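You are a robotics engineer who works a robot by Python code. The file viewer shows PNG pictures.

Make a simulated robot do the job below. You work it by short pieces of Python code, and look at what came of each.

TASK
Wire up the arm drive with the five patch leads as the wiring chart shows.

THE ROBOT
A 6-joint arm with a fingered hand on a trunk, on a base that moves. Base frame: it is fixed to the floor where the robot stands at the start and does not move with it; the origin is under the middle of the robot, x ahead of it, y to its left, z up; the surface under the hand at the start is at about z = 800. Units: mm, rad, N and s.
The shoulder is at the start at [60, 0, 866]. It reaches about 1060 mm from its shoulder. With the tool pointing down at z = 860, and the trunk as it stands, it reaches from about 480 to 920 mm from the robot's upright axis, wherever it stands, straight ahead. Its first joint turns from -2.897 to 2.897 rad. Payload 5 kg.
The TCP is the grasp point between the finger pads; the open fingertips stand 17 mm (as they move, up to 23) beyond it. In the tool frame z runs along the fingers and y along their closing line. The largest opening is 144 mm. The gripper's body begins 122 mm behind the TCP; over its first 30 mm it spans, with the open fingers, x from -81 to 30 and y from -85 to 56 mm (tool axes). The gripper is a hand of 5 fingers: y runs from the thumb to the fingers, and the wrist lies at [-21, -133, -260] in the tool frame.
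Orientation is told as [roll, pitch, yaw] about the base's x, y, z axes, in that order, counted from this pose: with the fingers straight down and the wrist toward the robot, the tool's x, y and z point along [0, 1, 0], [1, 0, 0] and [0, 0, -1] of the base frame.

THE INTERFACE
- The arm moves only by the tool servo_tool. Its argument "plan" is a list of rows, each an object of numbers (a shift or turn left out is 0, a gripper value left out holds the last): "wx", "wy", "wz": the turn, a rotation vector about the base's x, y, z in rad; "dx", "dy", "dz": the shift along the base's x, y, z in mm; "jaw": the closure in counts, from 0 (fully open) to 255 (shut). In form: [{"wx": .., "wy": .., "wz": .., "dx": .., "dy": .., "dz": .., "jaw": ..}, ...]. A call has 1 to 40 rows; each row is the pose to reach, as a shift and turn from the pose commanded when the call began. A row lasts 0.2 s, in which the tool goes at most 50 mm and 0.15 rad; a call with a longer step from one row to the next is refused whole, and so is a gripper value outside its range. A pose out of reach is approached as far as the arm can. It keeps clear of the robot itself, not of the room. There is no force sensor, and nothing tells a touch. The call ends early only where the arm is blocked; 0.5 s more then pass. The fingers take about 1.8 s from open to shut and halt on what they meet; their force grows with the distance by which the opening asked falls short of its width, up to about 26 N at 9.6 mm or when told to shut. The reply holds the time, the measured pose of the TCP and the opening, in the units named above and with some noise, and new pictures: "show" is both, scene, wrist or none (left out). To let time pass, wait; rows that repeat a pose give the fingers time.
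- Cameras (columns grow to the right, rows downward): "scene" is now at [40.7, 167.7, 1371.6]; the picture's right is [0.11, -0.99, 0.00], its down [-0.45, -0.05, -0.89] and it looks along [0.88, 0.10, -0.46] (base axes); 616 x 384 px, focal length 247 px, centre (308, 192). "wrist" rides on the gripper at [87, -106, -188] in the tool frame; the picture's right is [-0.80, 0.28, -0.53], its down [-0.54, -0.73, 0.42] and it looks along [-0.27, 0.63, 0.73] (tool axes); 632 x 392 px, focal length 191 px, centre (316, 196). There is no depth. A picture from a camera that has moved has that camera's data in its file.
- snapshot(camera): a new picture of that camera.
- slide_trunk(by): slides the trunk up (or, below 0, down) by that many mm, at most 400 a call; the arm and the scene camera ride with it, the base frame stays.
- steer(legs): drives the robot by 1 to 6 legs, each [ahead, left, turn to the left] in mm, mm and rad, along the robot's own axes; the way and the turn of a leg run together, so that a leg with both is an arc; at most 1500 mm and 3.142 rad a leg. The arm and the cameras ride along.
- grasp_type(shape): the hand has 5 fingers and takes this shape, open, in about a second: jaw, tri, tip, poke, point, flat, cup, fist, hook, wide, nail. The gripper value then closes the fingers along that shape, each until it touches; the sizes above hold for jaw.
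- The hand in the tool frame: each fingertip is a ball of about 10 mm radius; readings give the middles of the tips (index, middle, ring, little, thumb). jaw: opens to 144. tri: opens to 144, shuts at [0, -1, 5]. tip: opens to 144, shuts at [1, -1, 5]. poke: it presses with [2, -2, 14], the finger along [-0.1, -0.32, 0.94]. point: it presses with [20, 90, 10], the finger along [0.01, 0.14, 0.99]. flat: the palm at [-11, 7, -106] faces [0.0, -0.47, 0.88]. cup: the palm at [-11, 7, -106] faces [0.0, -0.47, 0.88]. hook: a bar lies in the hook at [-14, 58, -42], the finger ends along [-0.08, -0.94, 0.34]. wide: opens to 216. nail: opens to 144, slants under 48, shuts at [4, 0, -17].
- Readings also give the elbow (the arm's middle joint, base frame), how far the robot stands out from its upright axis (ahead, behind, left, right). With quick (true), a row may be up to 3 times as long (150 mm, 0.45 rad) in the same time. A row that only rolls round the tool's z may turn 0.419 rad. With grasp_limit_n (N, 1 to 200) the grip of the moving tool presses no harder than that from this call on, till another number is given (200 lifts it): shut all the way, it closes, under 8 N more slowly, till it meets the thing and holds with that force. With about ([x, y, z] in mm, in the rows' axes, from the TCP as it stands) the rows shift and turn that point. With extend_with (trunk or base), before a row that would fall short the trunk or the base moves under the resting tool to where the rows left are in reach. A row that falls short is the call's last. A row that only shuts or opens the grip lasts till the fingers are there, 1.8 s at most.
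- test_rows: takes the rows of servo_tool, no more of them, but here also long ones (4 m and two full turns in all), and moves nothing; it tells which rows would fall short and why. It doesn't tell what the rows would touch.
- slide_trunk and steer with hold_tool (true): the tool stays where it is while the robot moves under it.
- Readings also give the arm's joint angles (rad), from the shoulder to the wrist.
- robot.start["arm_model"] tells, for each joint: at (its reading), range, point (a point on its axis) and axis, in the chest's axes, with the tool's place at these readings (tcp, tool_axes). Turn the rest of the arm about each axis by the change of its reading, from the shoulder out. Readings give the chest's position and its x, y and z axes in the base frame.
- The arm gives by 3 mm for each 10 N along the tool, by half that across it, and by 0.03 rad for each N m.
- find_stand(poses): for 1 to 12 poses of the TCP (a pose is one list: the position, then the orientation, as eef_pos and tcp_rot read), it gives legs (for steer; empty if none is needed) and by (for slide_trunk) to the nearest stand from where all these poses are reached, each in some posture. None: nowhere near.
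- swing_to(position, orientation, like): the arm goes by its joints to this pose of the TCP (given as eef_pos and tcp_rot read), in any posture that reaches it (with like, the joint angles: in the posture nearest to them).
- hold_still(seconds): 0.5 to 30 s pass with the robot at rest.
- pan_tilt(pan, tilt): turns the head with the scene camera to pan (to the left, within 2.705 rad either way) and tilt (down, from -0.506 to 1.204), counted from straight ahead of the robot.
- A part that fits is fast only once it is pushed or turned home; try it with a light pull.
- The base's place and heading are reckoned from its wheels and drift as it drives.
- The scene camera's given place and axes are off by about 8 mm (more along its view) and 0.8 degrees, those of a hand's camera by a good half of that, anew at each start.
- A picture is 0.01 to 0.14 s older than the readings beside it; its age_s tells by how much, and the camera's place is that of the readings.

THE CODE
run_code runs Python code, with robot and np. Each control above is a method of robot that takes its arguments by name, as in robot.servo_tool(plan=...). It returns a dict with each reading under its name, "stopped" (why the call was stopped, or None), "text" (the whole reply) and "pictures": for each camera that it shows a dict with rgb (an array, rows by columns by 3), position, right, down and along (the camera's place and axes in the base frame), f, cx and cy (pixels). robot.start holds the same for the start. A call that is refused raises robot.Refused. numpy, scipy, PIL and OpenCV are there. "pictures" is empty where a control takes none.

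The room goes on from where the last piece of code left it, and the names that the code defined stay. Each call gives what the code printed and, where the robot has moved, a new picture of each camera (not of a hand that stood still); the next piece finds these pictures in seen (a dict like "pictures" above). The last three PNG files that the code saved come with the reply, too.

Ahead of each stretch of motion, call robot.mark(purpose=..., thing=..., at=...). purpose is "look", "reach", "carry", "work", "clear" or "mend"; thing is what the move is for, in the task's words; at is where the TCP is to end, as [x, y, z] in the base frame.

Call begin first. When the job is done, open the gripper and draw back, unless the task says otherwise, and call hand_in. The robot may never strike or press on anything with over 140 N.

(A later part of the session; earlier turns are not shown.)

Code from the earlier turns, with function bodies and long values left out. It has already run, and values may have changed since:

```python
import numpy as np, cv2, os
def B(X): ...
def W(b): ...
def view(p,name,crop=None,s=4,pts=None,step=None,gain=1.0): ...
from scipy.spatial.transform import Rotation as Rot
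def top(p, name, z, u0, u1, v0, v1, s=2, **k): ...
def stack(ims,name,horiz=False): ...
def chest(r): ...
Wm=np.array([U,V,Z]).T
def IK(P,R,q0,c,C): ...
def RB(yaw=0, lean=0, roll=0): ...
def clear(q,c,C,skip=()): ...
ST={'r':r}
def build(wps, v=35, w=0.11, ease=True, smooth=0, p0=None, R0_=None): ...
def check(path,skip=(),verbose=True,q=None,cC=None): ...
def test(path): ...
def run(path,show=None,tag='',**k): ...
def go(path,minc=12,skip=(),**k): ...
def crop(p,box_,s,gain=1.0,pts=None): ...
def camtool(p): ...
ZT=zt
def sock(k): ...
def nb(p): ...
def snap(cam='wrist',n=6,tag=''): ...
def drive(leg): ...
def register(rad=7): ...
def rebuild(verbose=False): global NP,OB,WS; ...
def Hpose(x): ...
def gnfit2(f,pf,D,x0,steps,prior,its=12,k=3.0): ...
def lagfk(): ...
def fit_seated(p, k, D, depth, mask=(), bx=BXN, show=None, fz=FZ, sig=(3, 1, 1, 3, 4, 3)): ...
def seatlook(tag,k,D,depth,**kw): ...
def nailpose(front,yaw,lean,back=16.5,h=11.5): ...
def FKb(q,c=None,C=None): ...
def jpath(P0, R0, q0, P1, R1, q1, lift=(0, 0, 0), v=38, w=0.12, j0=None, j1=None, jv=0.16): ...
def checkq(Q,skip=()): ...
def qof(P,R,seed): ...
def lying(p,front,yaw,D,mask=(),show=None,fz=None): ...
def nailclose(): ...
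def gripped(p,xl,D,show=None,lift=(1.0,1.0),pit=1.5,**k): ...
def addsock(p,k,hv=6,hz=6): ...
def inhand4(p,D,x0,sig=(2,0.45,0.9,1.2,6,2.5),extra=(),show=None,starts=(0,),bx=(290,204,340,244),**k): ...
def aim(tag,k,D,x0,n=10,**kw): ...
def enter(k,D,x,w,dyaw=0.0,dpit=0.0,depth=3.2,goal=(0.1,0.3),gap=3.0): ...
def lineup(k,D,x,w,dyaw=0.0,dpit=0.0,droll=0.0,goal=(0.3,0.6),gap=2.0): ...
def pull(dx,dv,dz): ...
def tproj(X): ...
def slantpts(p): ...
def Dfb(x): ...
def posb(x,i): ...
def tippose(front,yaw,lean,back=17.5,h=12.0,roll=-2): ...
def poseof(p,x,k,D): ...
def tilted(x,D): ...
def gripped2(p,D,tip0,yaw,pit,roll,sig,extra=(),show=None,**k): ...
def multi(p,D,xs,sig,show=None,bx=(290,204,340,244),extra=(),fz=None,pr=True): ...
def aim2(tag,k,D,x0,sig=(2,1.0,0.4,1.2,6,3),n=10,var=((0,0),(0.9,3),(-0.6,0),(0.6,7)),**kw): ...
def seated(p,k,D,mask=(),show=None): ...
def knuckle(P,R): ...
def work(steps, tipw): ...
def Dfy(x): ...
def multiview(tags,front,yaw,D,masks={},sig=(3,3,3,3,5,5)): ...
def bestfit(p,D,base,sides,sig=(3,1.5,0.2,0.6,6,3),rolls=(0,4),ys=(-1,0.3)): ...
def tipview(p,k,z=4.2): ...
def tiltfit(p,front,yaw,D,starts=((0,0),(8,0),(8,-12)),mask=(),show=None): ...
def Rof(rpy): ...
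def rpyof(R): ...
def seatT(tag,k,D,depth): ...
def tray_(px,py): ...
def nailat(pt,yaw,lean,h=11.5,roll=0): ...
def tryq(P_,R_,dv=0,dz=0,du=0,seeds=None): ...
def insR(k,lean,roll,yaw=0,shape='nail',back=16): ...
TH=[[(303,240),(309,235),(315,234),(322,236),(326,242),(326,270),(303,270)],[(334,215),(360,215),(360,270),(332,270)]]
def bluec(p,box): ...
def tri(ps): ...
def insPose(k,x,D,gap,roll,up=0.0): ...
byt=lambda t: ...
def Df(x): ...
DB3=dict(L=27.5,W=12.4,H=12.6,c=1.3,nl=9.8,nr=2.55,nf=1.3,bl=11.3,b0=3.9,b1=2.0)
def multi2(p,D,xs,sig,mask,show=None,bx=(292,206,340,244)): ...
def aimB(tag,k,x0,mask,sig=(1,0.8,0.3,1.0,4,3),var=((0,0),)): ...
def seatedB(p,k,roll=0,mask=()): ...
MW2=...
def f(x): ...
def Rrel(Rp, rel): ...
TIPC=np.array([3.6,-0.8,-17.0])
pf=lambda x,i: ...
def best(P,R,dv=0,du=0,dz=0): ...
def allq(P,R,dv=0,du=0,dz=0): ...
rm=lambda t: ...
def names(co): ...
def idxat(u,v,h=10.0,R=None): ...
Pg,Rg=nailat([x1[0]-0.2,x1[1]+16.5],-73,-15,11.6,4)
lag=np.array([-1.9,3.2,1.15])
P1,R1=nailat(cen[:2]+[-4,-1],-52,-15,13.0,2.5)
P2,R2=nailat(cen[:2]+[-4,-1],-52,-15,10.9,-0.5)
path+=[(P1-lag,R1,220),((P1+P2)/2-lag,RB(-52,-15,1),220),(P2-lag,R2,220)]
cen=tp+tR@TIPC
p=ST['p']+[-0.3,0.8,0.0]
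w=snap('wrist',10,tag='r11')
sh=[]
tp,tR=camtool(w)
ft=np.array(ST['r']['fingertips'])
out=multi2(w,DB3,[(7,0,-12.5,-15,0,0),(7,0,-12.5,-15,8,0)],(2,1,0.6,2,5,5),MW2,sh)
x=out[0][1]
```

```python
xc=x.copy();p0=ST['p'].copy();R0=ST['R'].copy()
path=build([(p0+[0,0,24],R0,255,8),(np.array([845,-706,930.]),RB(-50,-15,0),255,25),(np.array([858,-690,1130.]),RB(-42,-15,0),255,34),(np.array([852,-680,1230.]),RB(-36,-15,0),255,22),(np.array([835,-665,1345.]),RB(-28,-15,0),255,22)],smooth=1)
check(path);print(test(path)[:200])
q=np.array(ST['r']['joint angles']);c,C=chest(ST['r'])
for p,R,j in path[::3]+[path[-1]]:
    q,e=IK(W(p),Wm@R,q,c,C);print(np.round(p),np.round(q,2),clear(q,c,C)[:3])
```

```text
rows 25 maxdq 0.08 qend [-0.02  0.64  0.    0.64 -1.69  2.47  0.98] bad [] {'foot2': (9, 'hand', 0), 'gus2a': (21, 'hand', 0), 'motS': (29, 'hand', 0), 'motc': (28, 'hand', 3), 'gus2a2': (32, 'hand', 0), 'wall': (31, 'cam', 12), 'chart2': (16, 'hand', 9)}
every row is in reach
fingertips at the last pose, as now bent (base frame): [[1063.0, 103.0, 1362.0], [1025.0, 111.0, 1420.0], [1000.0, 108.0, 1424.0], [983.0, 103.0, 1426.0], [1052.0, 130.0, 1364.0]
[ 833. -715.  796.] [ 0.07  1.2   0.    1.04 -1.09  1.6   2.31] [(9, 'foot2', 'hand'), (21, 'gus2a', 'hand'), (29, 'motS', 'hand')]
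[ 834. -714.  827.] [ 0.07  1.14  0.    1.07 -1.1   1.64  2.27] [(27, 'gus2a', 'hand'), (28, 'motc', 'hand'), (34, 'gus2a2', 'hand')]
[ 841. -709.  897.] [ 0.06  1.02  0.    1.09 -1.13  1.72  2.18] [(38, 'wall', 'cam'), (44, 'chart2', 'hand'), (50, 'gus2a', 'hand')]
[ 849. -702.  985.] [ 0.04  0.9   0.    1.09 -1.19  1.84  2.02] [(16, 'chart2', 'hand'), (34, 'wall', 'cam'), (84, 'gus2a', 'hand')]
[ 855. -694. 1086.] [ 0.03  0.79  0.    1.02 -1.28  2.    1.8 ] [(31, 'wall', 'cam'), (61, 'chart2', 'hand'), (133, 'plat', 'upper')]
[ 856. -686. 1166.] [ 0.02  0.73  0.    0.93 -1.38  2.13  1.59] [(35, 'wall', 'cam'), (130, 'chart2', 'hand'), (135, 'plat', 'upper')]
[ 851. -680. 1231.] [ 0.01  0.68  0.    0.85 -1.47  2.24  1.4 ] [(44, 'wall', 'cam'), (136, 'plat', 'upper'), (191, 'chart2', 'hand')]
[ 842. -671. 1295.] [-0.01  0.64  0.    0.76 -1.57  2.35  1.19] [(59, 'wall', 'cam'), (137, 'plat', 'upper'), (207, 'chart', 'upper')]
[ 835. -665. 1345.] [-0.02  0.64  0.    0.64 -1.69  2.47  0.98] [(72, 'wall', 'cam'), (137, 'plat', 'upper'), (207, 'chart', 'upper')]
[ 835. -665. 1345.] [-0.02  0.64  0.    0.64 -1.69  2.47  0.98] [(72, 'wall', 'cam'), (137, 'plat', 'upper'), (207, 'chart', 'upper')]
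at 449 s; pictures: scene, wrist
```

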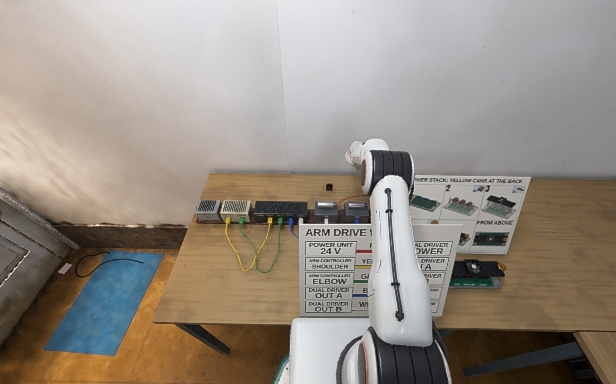

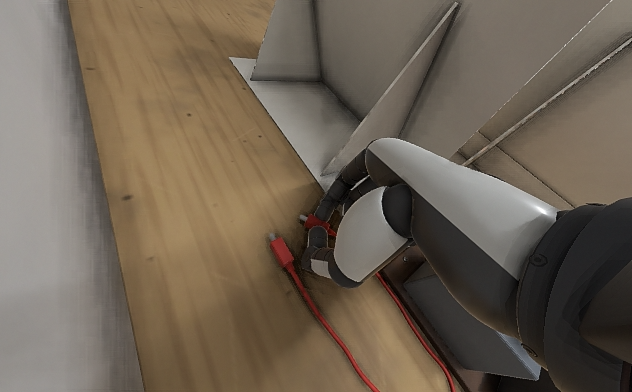

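```python
path=build([(p0+[0,0,24],R0,255,8),(np.array([846,-692,925.]),RB(-51,-15,0),255,25),(np.array([856,-672,1010.]),RB(-48,-15,0),255,32),(np.array([858,-675,1130.]),RB(-42,-15,0),255,32),(np.array([852,-675,1230.]),RB(-36,-15,0),255,22),(np.array([835,-660,1350.]),RB(-28,-15,0),255,22)],smooth=1)
robot.mark(purpose='carry',thing='red lead, first plug',at=W(sock('POWER')+[-35,0,-15]).tolist())
go(path,minc=8);w=snap('wrist',8,tag='r12');s=snap('scene',6,tag='r12s');sh=[];print(ST['r']['fingertips'])
out=multi2(w,DB3,[xc],(2,1,0.6,2,5,5),MW2,sh);x=out[0][1]
stack(sh,'a.png');view(w,'b.png',None,3);view(s,'c.png',(250,20,480,260),6,gain=1.2)
```

```text
rows 26 maxdq 0.09 qend [-0.02  0.65  0.    0.6  -1.73  2.51  0.93] bad [] {'foot2': (9, 'hand', 0), 'gus2a': (21, 'hand', 0), 'motS': (29, 'hand', 0), 'motc': (27, 'hand', 3), 'gus2a2': (32, 'hand', 0), 'wall': (27, 'cam', 10), 'chart2': (35, 'hand', 9)}
t 455.1 pos [ 828.86 -657.11 1351.2 ] err [-6.14  2.89  1.2 ] rot err(deg) [-0.03 -0.06  0.12] w 7.9 q [-0.026, 0.607, 0.0, 0.668, -1.686, 2.468, 0.984]
[[4.0, 13.2, -16.4], [-12.3, -3.2, -83.4], [-35.6, -6.0, -93.0], [-53.7, -7.0, -101.0], [4.0, -14.7, -18.1]]
Traceback (most recent call last):
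  File "code375", line 4, in <module>
    out=multi2(w,DB3,[xc],(2,1,0.6,2,5,5),MW2,sh);x=out[0][1]
  File "code307", line 2, in multi2
    f=Fit(p['rgb'],bx,list(mask)+edgemask(p),1.0,12,(0.35,0.2));Rc,Pc=mount();pf=lambda x:(Rc,Pc,*Hpose(x)[::-1]);out=[]
                                 ~~~~~~~~^^^
  File "code129", line 4, in edgemask
    q=corr(p);a=[proj(q,W([uface(v)+du,v,868.5])) for du,v in((0.6,q['Pb'][1]-250),(0.6,q['Pb'][1]-10),(60,q['Pb'][1]-10),(60,q['Pb'][1]-250))]
                                                                   ~^^^^^^
KeyError: 'Pb'
at 456 s; pictures: scene, wrist
```

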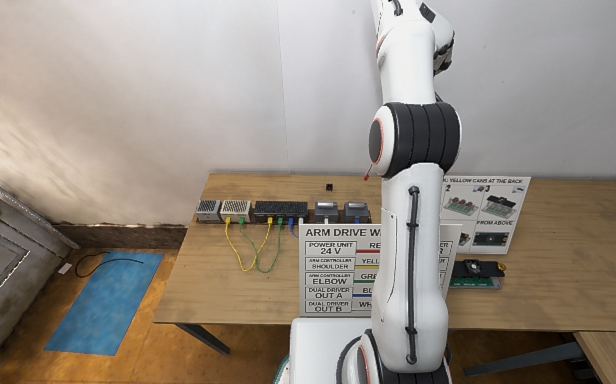

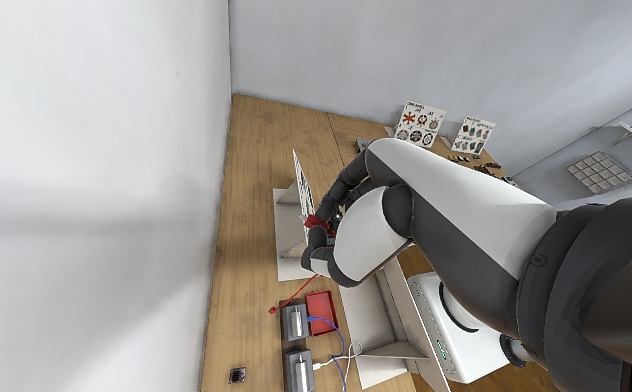

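```python
rebuild();sh=[];w=byt('r12');s=byt('r12s')
out=multi2(w,DB3,[xc],(2,1,0.6,2,5,5),MW2,sh);x=out[0][1]
stack(sh+[crop(w,(255,260,335,325),12,1.1)],'a.png');view(s,'c.png',(340,150,400,200),18,gain=1.2)
print(camtool(w)[0])
```

```text
[  7.61   0.6  -12.95 -12.8    3.03   2.26] rob 1.769 tip [29.81  1.8  -7.9 ]
[ 830.98 -655.39 1349.68]
at 456 s; pictures: a.png, c.png
```

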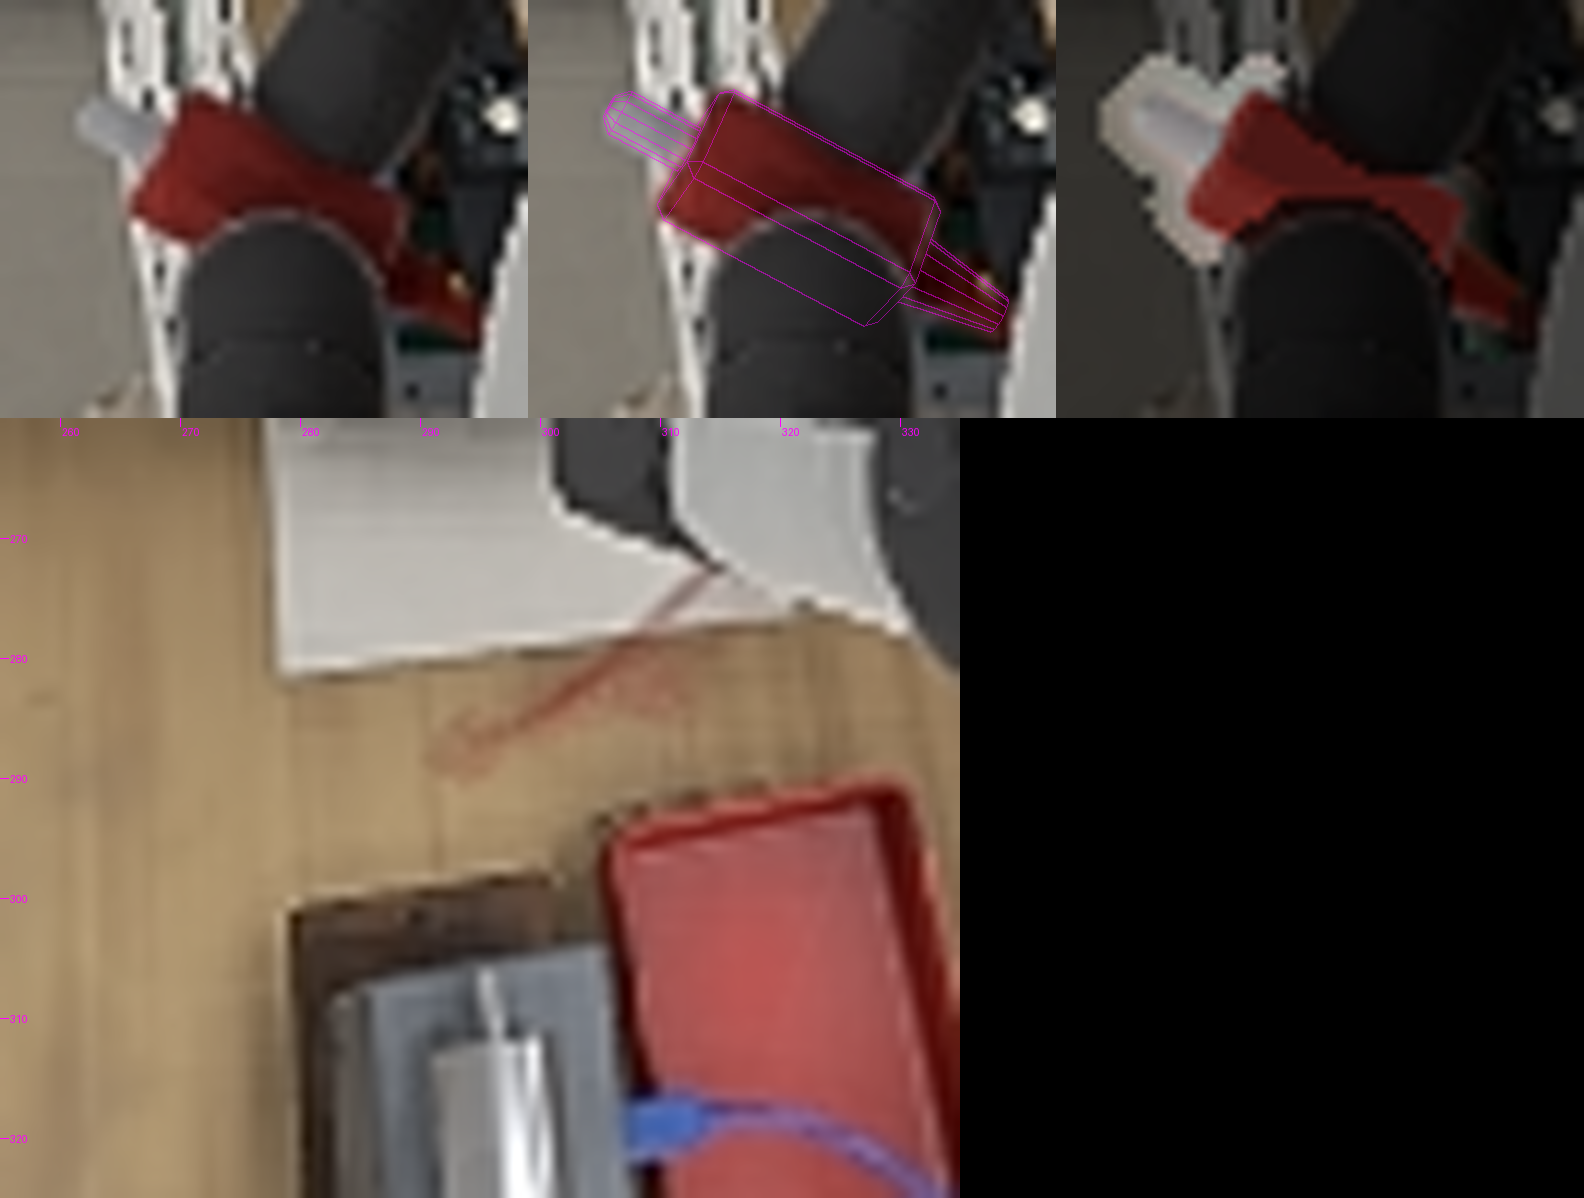

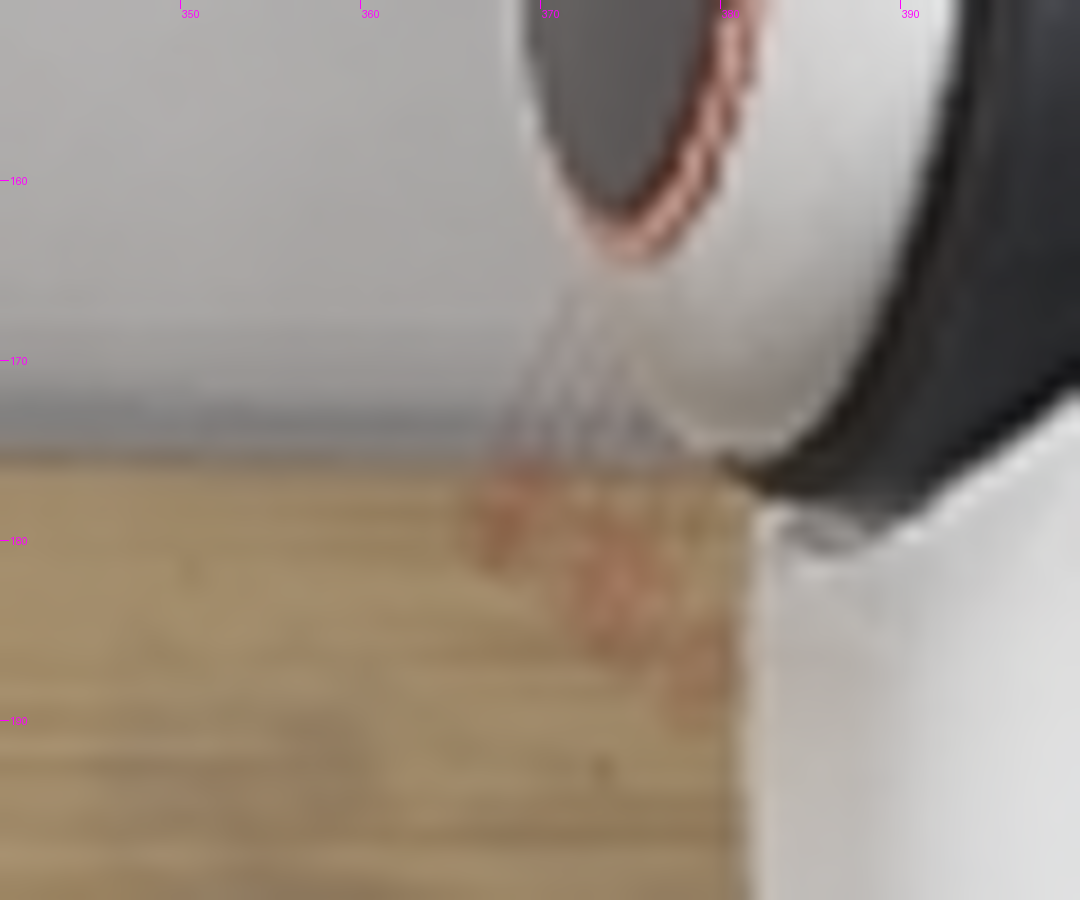

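```python
e0=B(ST['r']['eef_pos'])-ST['p']
drive([-4,209,0]);e1=B(ST['r']['eef_pos'])-ST['p'];ST['p']=ST['p']+(e1-e0)*[1,1,0];print(e0,e1)
w=snap('wrist',8,tag='r13');register();rebuild();tp,tR=camtool(w);print(tp,tp-ST['p'],Rot.from_matrix(tR@ST['R'].T).as_rotvec(degrees=True),B(ST['r']['eef_pos']),B(ST['r']['chest position']))
s=snap('scene',1,tag='r13s');w1=snap('wrist',1,tag='r13b');view(s,'c.png',(240,100,440,300),7,gain=1.2);view(w1,'a.png',(200,200,420,392),7)
```

```text
t 459.9 pos [ 822.93 -444.28 1350.8 ] err [-4.09  3.22  0.8 ] rot err(deg) [-0.21 -0.16  0.18] w 7.5 q [-0.028, 0.609, 0.0, 0.668, -1.688, 2.47, 0.984]
chest [ 131.95 -305.51 1174.1 ] [np.float64(309.1304609068227), np.float64(-124.82738797165545), np.float64(0.7919915702572242)] None
[-6.14  2.89  1.2 ] [-4.09  3.22  0.8 ]
register n 9 shift [ 2.88 -1.57] deg 0.014 res 0.52
[ 825.3  -444.62 1350.  ] [-6.68  3.94  0.  ] [-0.09 -0.12 -0.05] [ 825.84 -445.67 1350.8 ] [ 134.83 -307.07 1174.1 ]
at 463 s; pictures: scene, wrist, c.png, a.png
```

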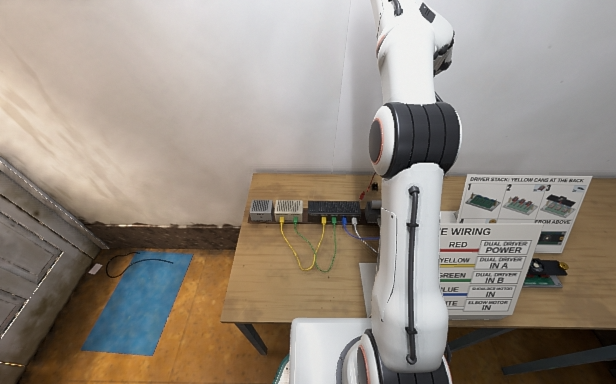

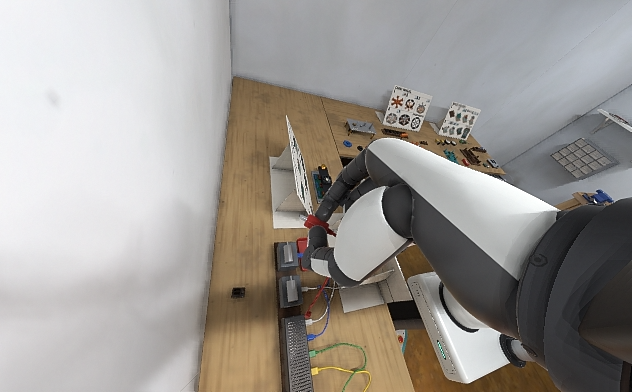

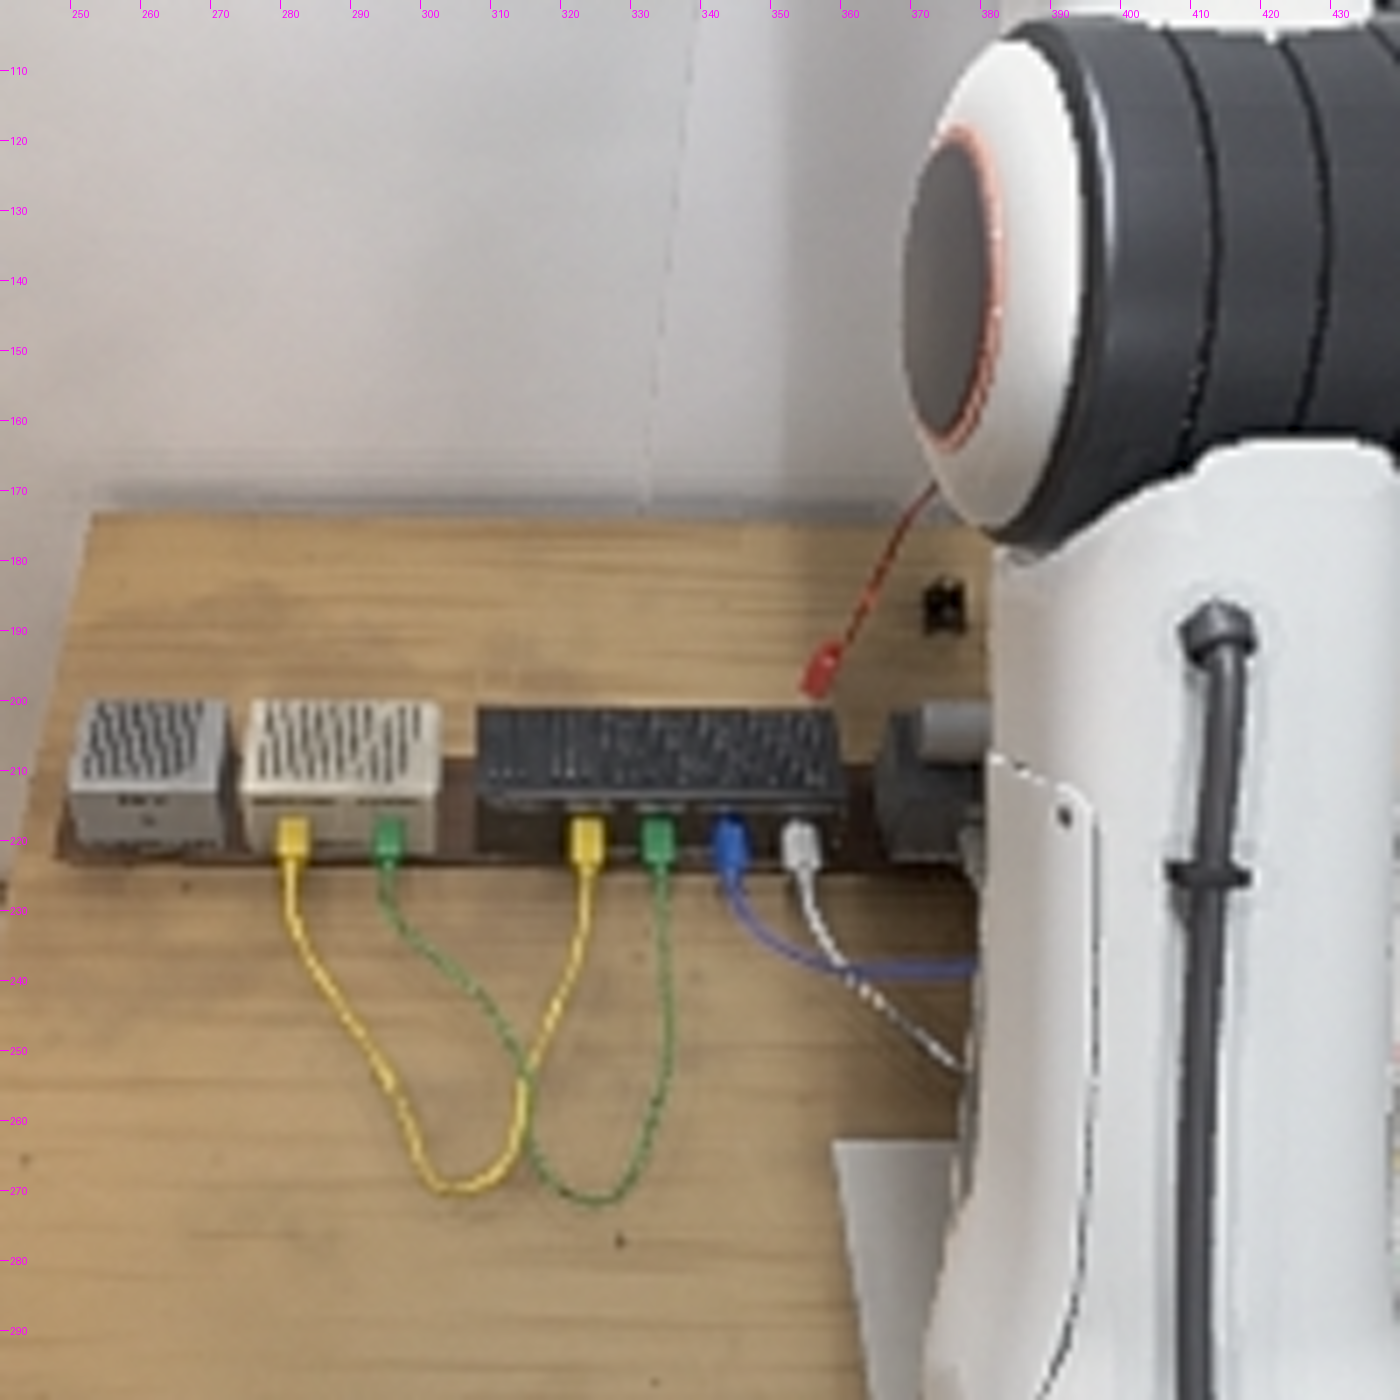

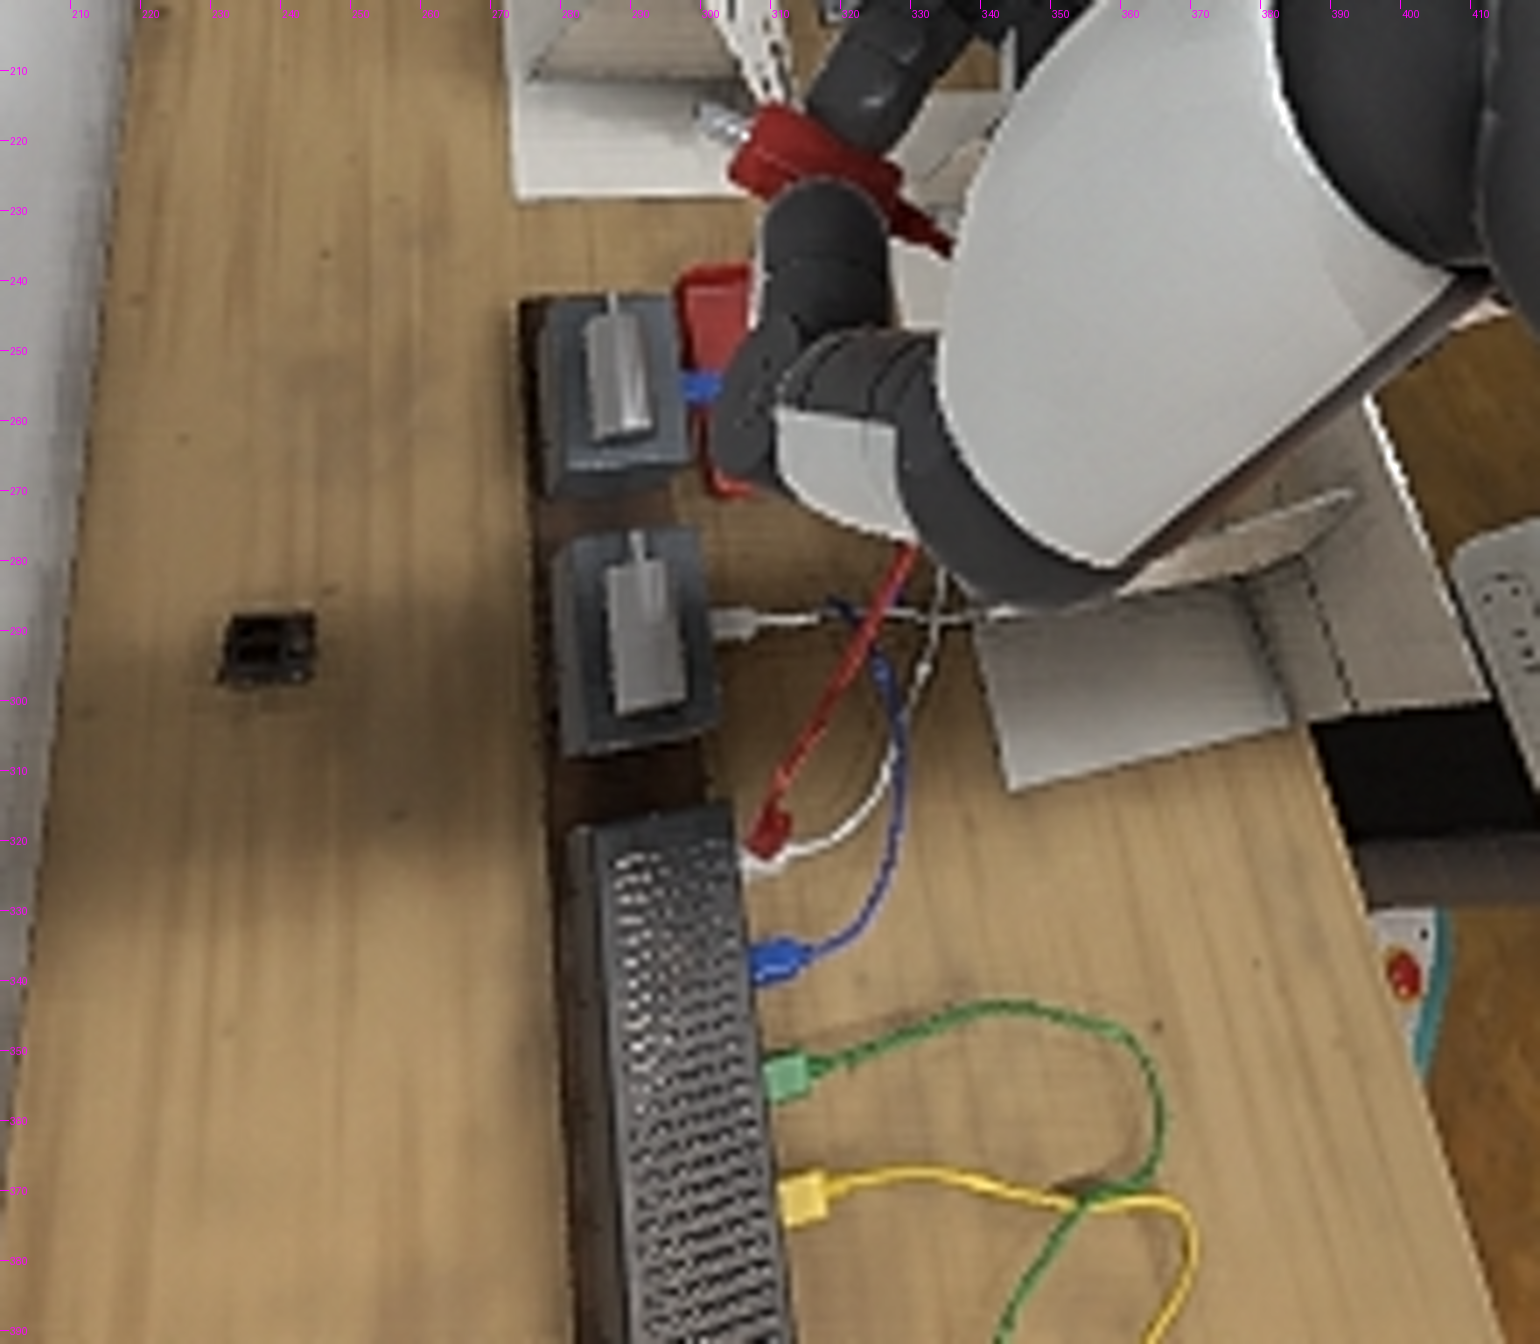

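```python
ST['p']=ST['p']+[-0.5,1.0,0]
path=build([(np.array([760,-340,1345.]),RB(-18,-15,0),255,26),(np.array([712,-160,1315.]),RB(-6,-15,0),255,30),(np.array([704,-30,1275.]),RB(0,-15,0),255,24),(np.array([704,0,1262.]),RB(0,-15,0),255,12)],smooth=3)
go(path,minc=20)
ws=[];
for i in range(6):
    ws.append(snap('wrist',1,tag='r14_%d'%i))
s=snap('scene',1,tag='r14s');view(s,'c.png',(220,60,420,320),5,gain=1.2);view(ws[-1],'a.png',None,3)
```

```text
rows 22 maxdq 0.12 qend [-0.8   0.48  0.    1.09 -1.53  2.38  1.48] bad [] {}
t 470.1 pos [ 699.05    1.71 1263.6 ] err [-4.95  1.71  1.6 ] rot err(deg) [ 0.11 -0.01  0.04] w 6.6 q [-0.806, 0.471, 0.0, 1.1, -1.524, 2.379, 1.478]
at 470 s; pictures: scene, wrist, c.png, a.png
```

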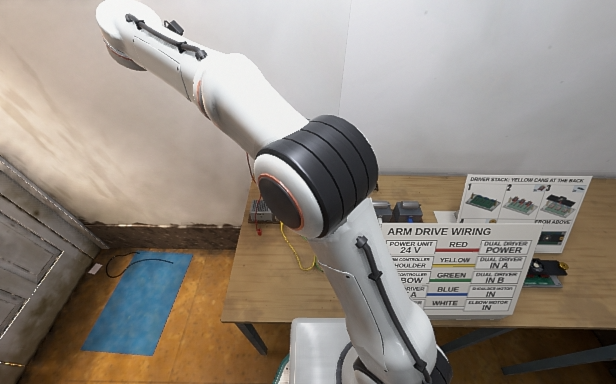

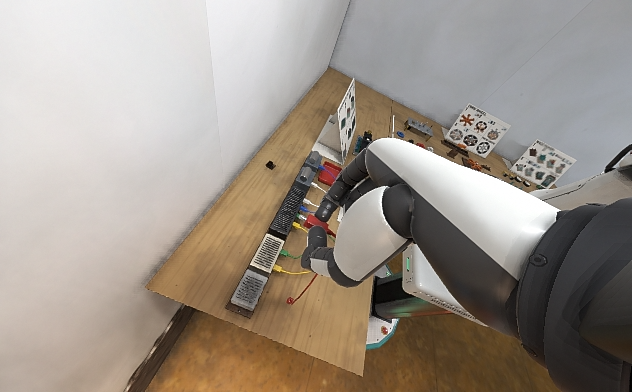

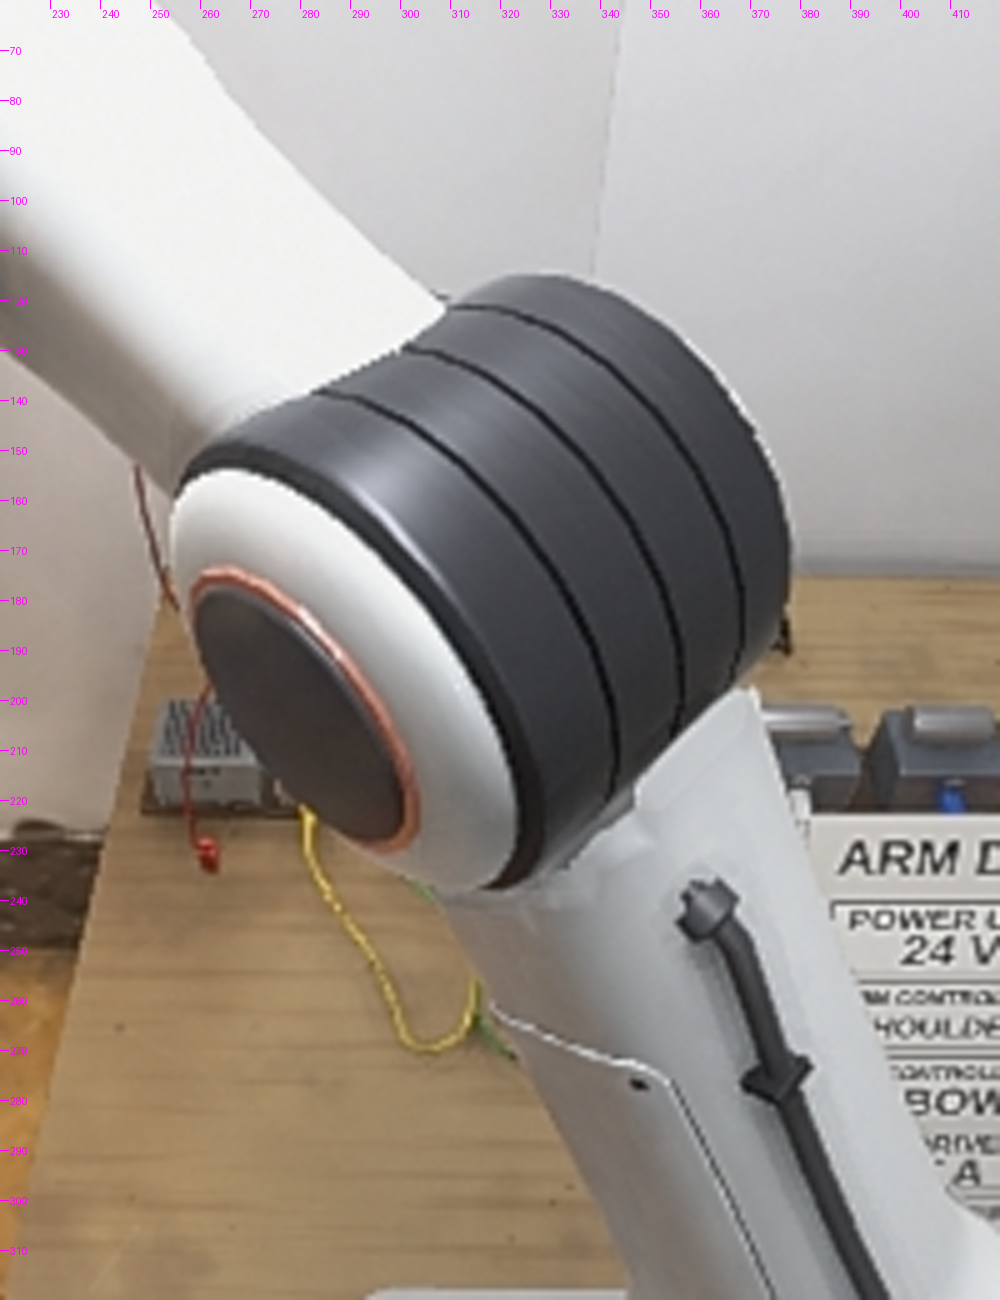

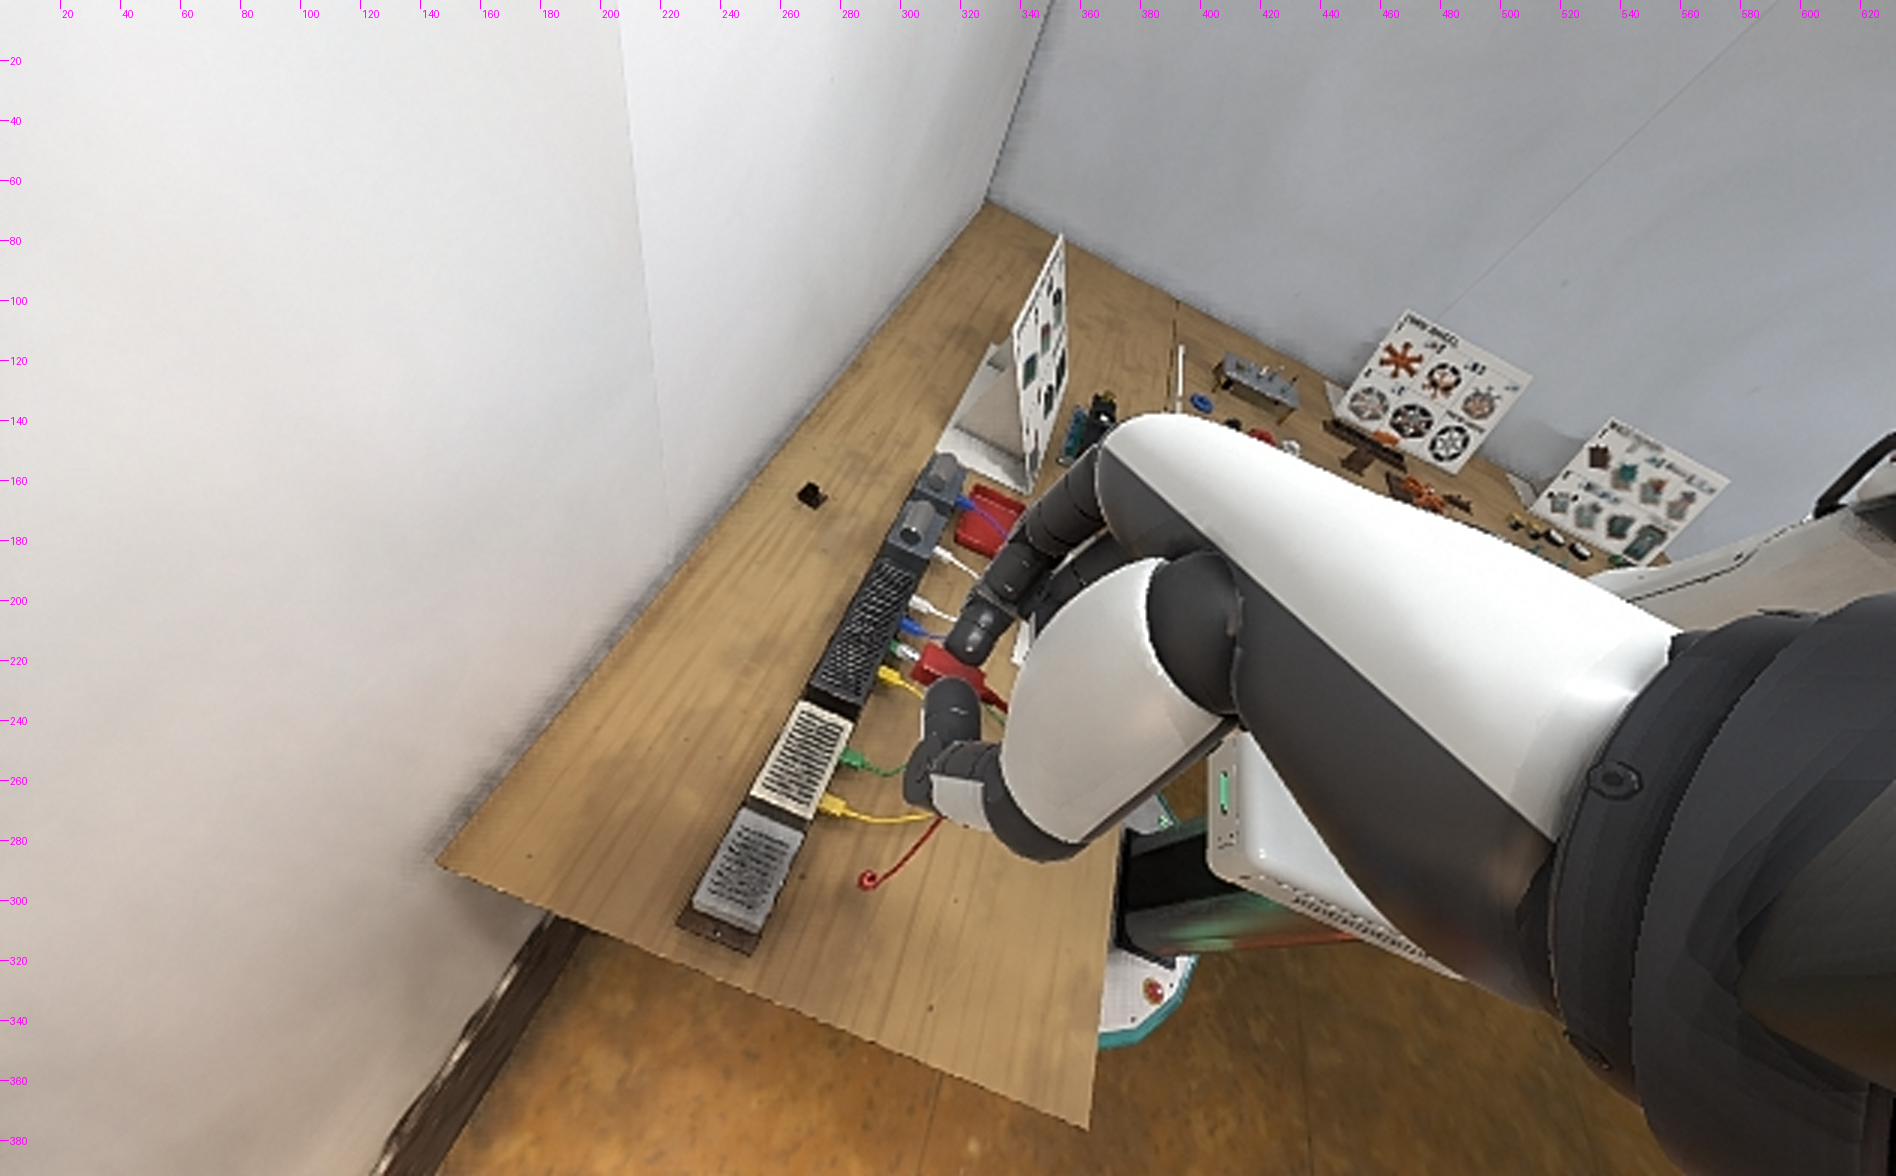

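```python
rebuild();print(tri([(byt('r14_5'),289,293),(byt('r14s'),261.3,231)]))
R_=RB(0,-15,0)
path=build([(np.array([700,0,1222.]),R_,255,14),(np.array([672,0,1192.]),R_,255,13),(np.array([610,0,1150.]),R_,255,18),(np.array([555,-8,1100.]),R_,255,20),(np.array([540,-55,1045.]),R_,255,22)],smooth=2)
go(path,minc=20);w=snap('wrist',8,tag='r15');rebuild();s=snap('scene',4,tag='r15s')
view(s,'c.png',(220,160,420,330),7,gain=1.2);top(w,'b.png',ZT+4,420,760,130,-270,s=4,step=20,gain=1.1)
```

```text
[641.78   8.68 860.14]
rows 19 maxdq 0.06 qend [-0.97  0.22  0.    2.01 -1.05  1.68  2.36] bad [] {}
t 477.5 pos [ 533.36  -54.73 1046.2 ] err [-6.64  0.27  1.2 ] rot err(deg) [-0.06 -0.13  0.15] w 6.1 q [-0.986, 0.206, 0.0, 2.019, -1.049, 1.689, 2.36]
at 478 s; pictures: scene, wrist, c.png, b.png
```

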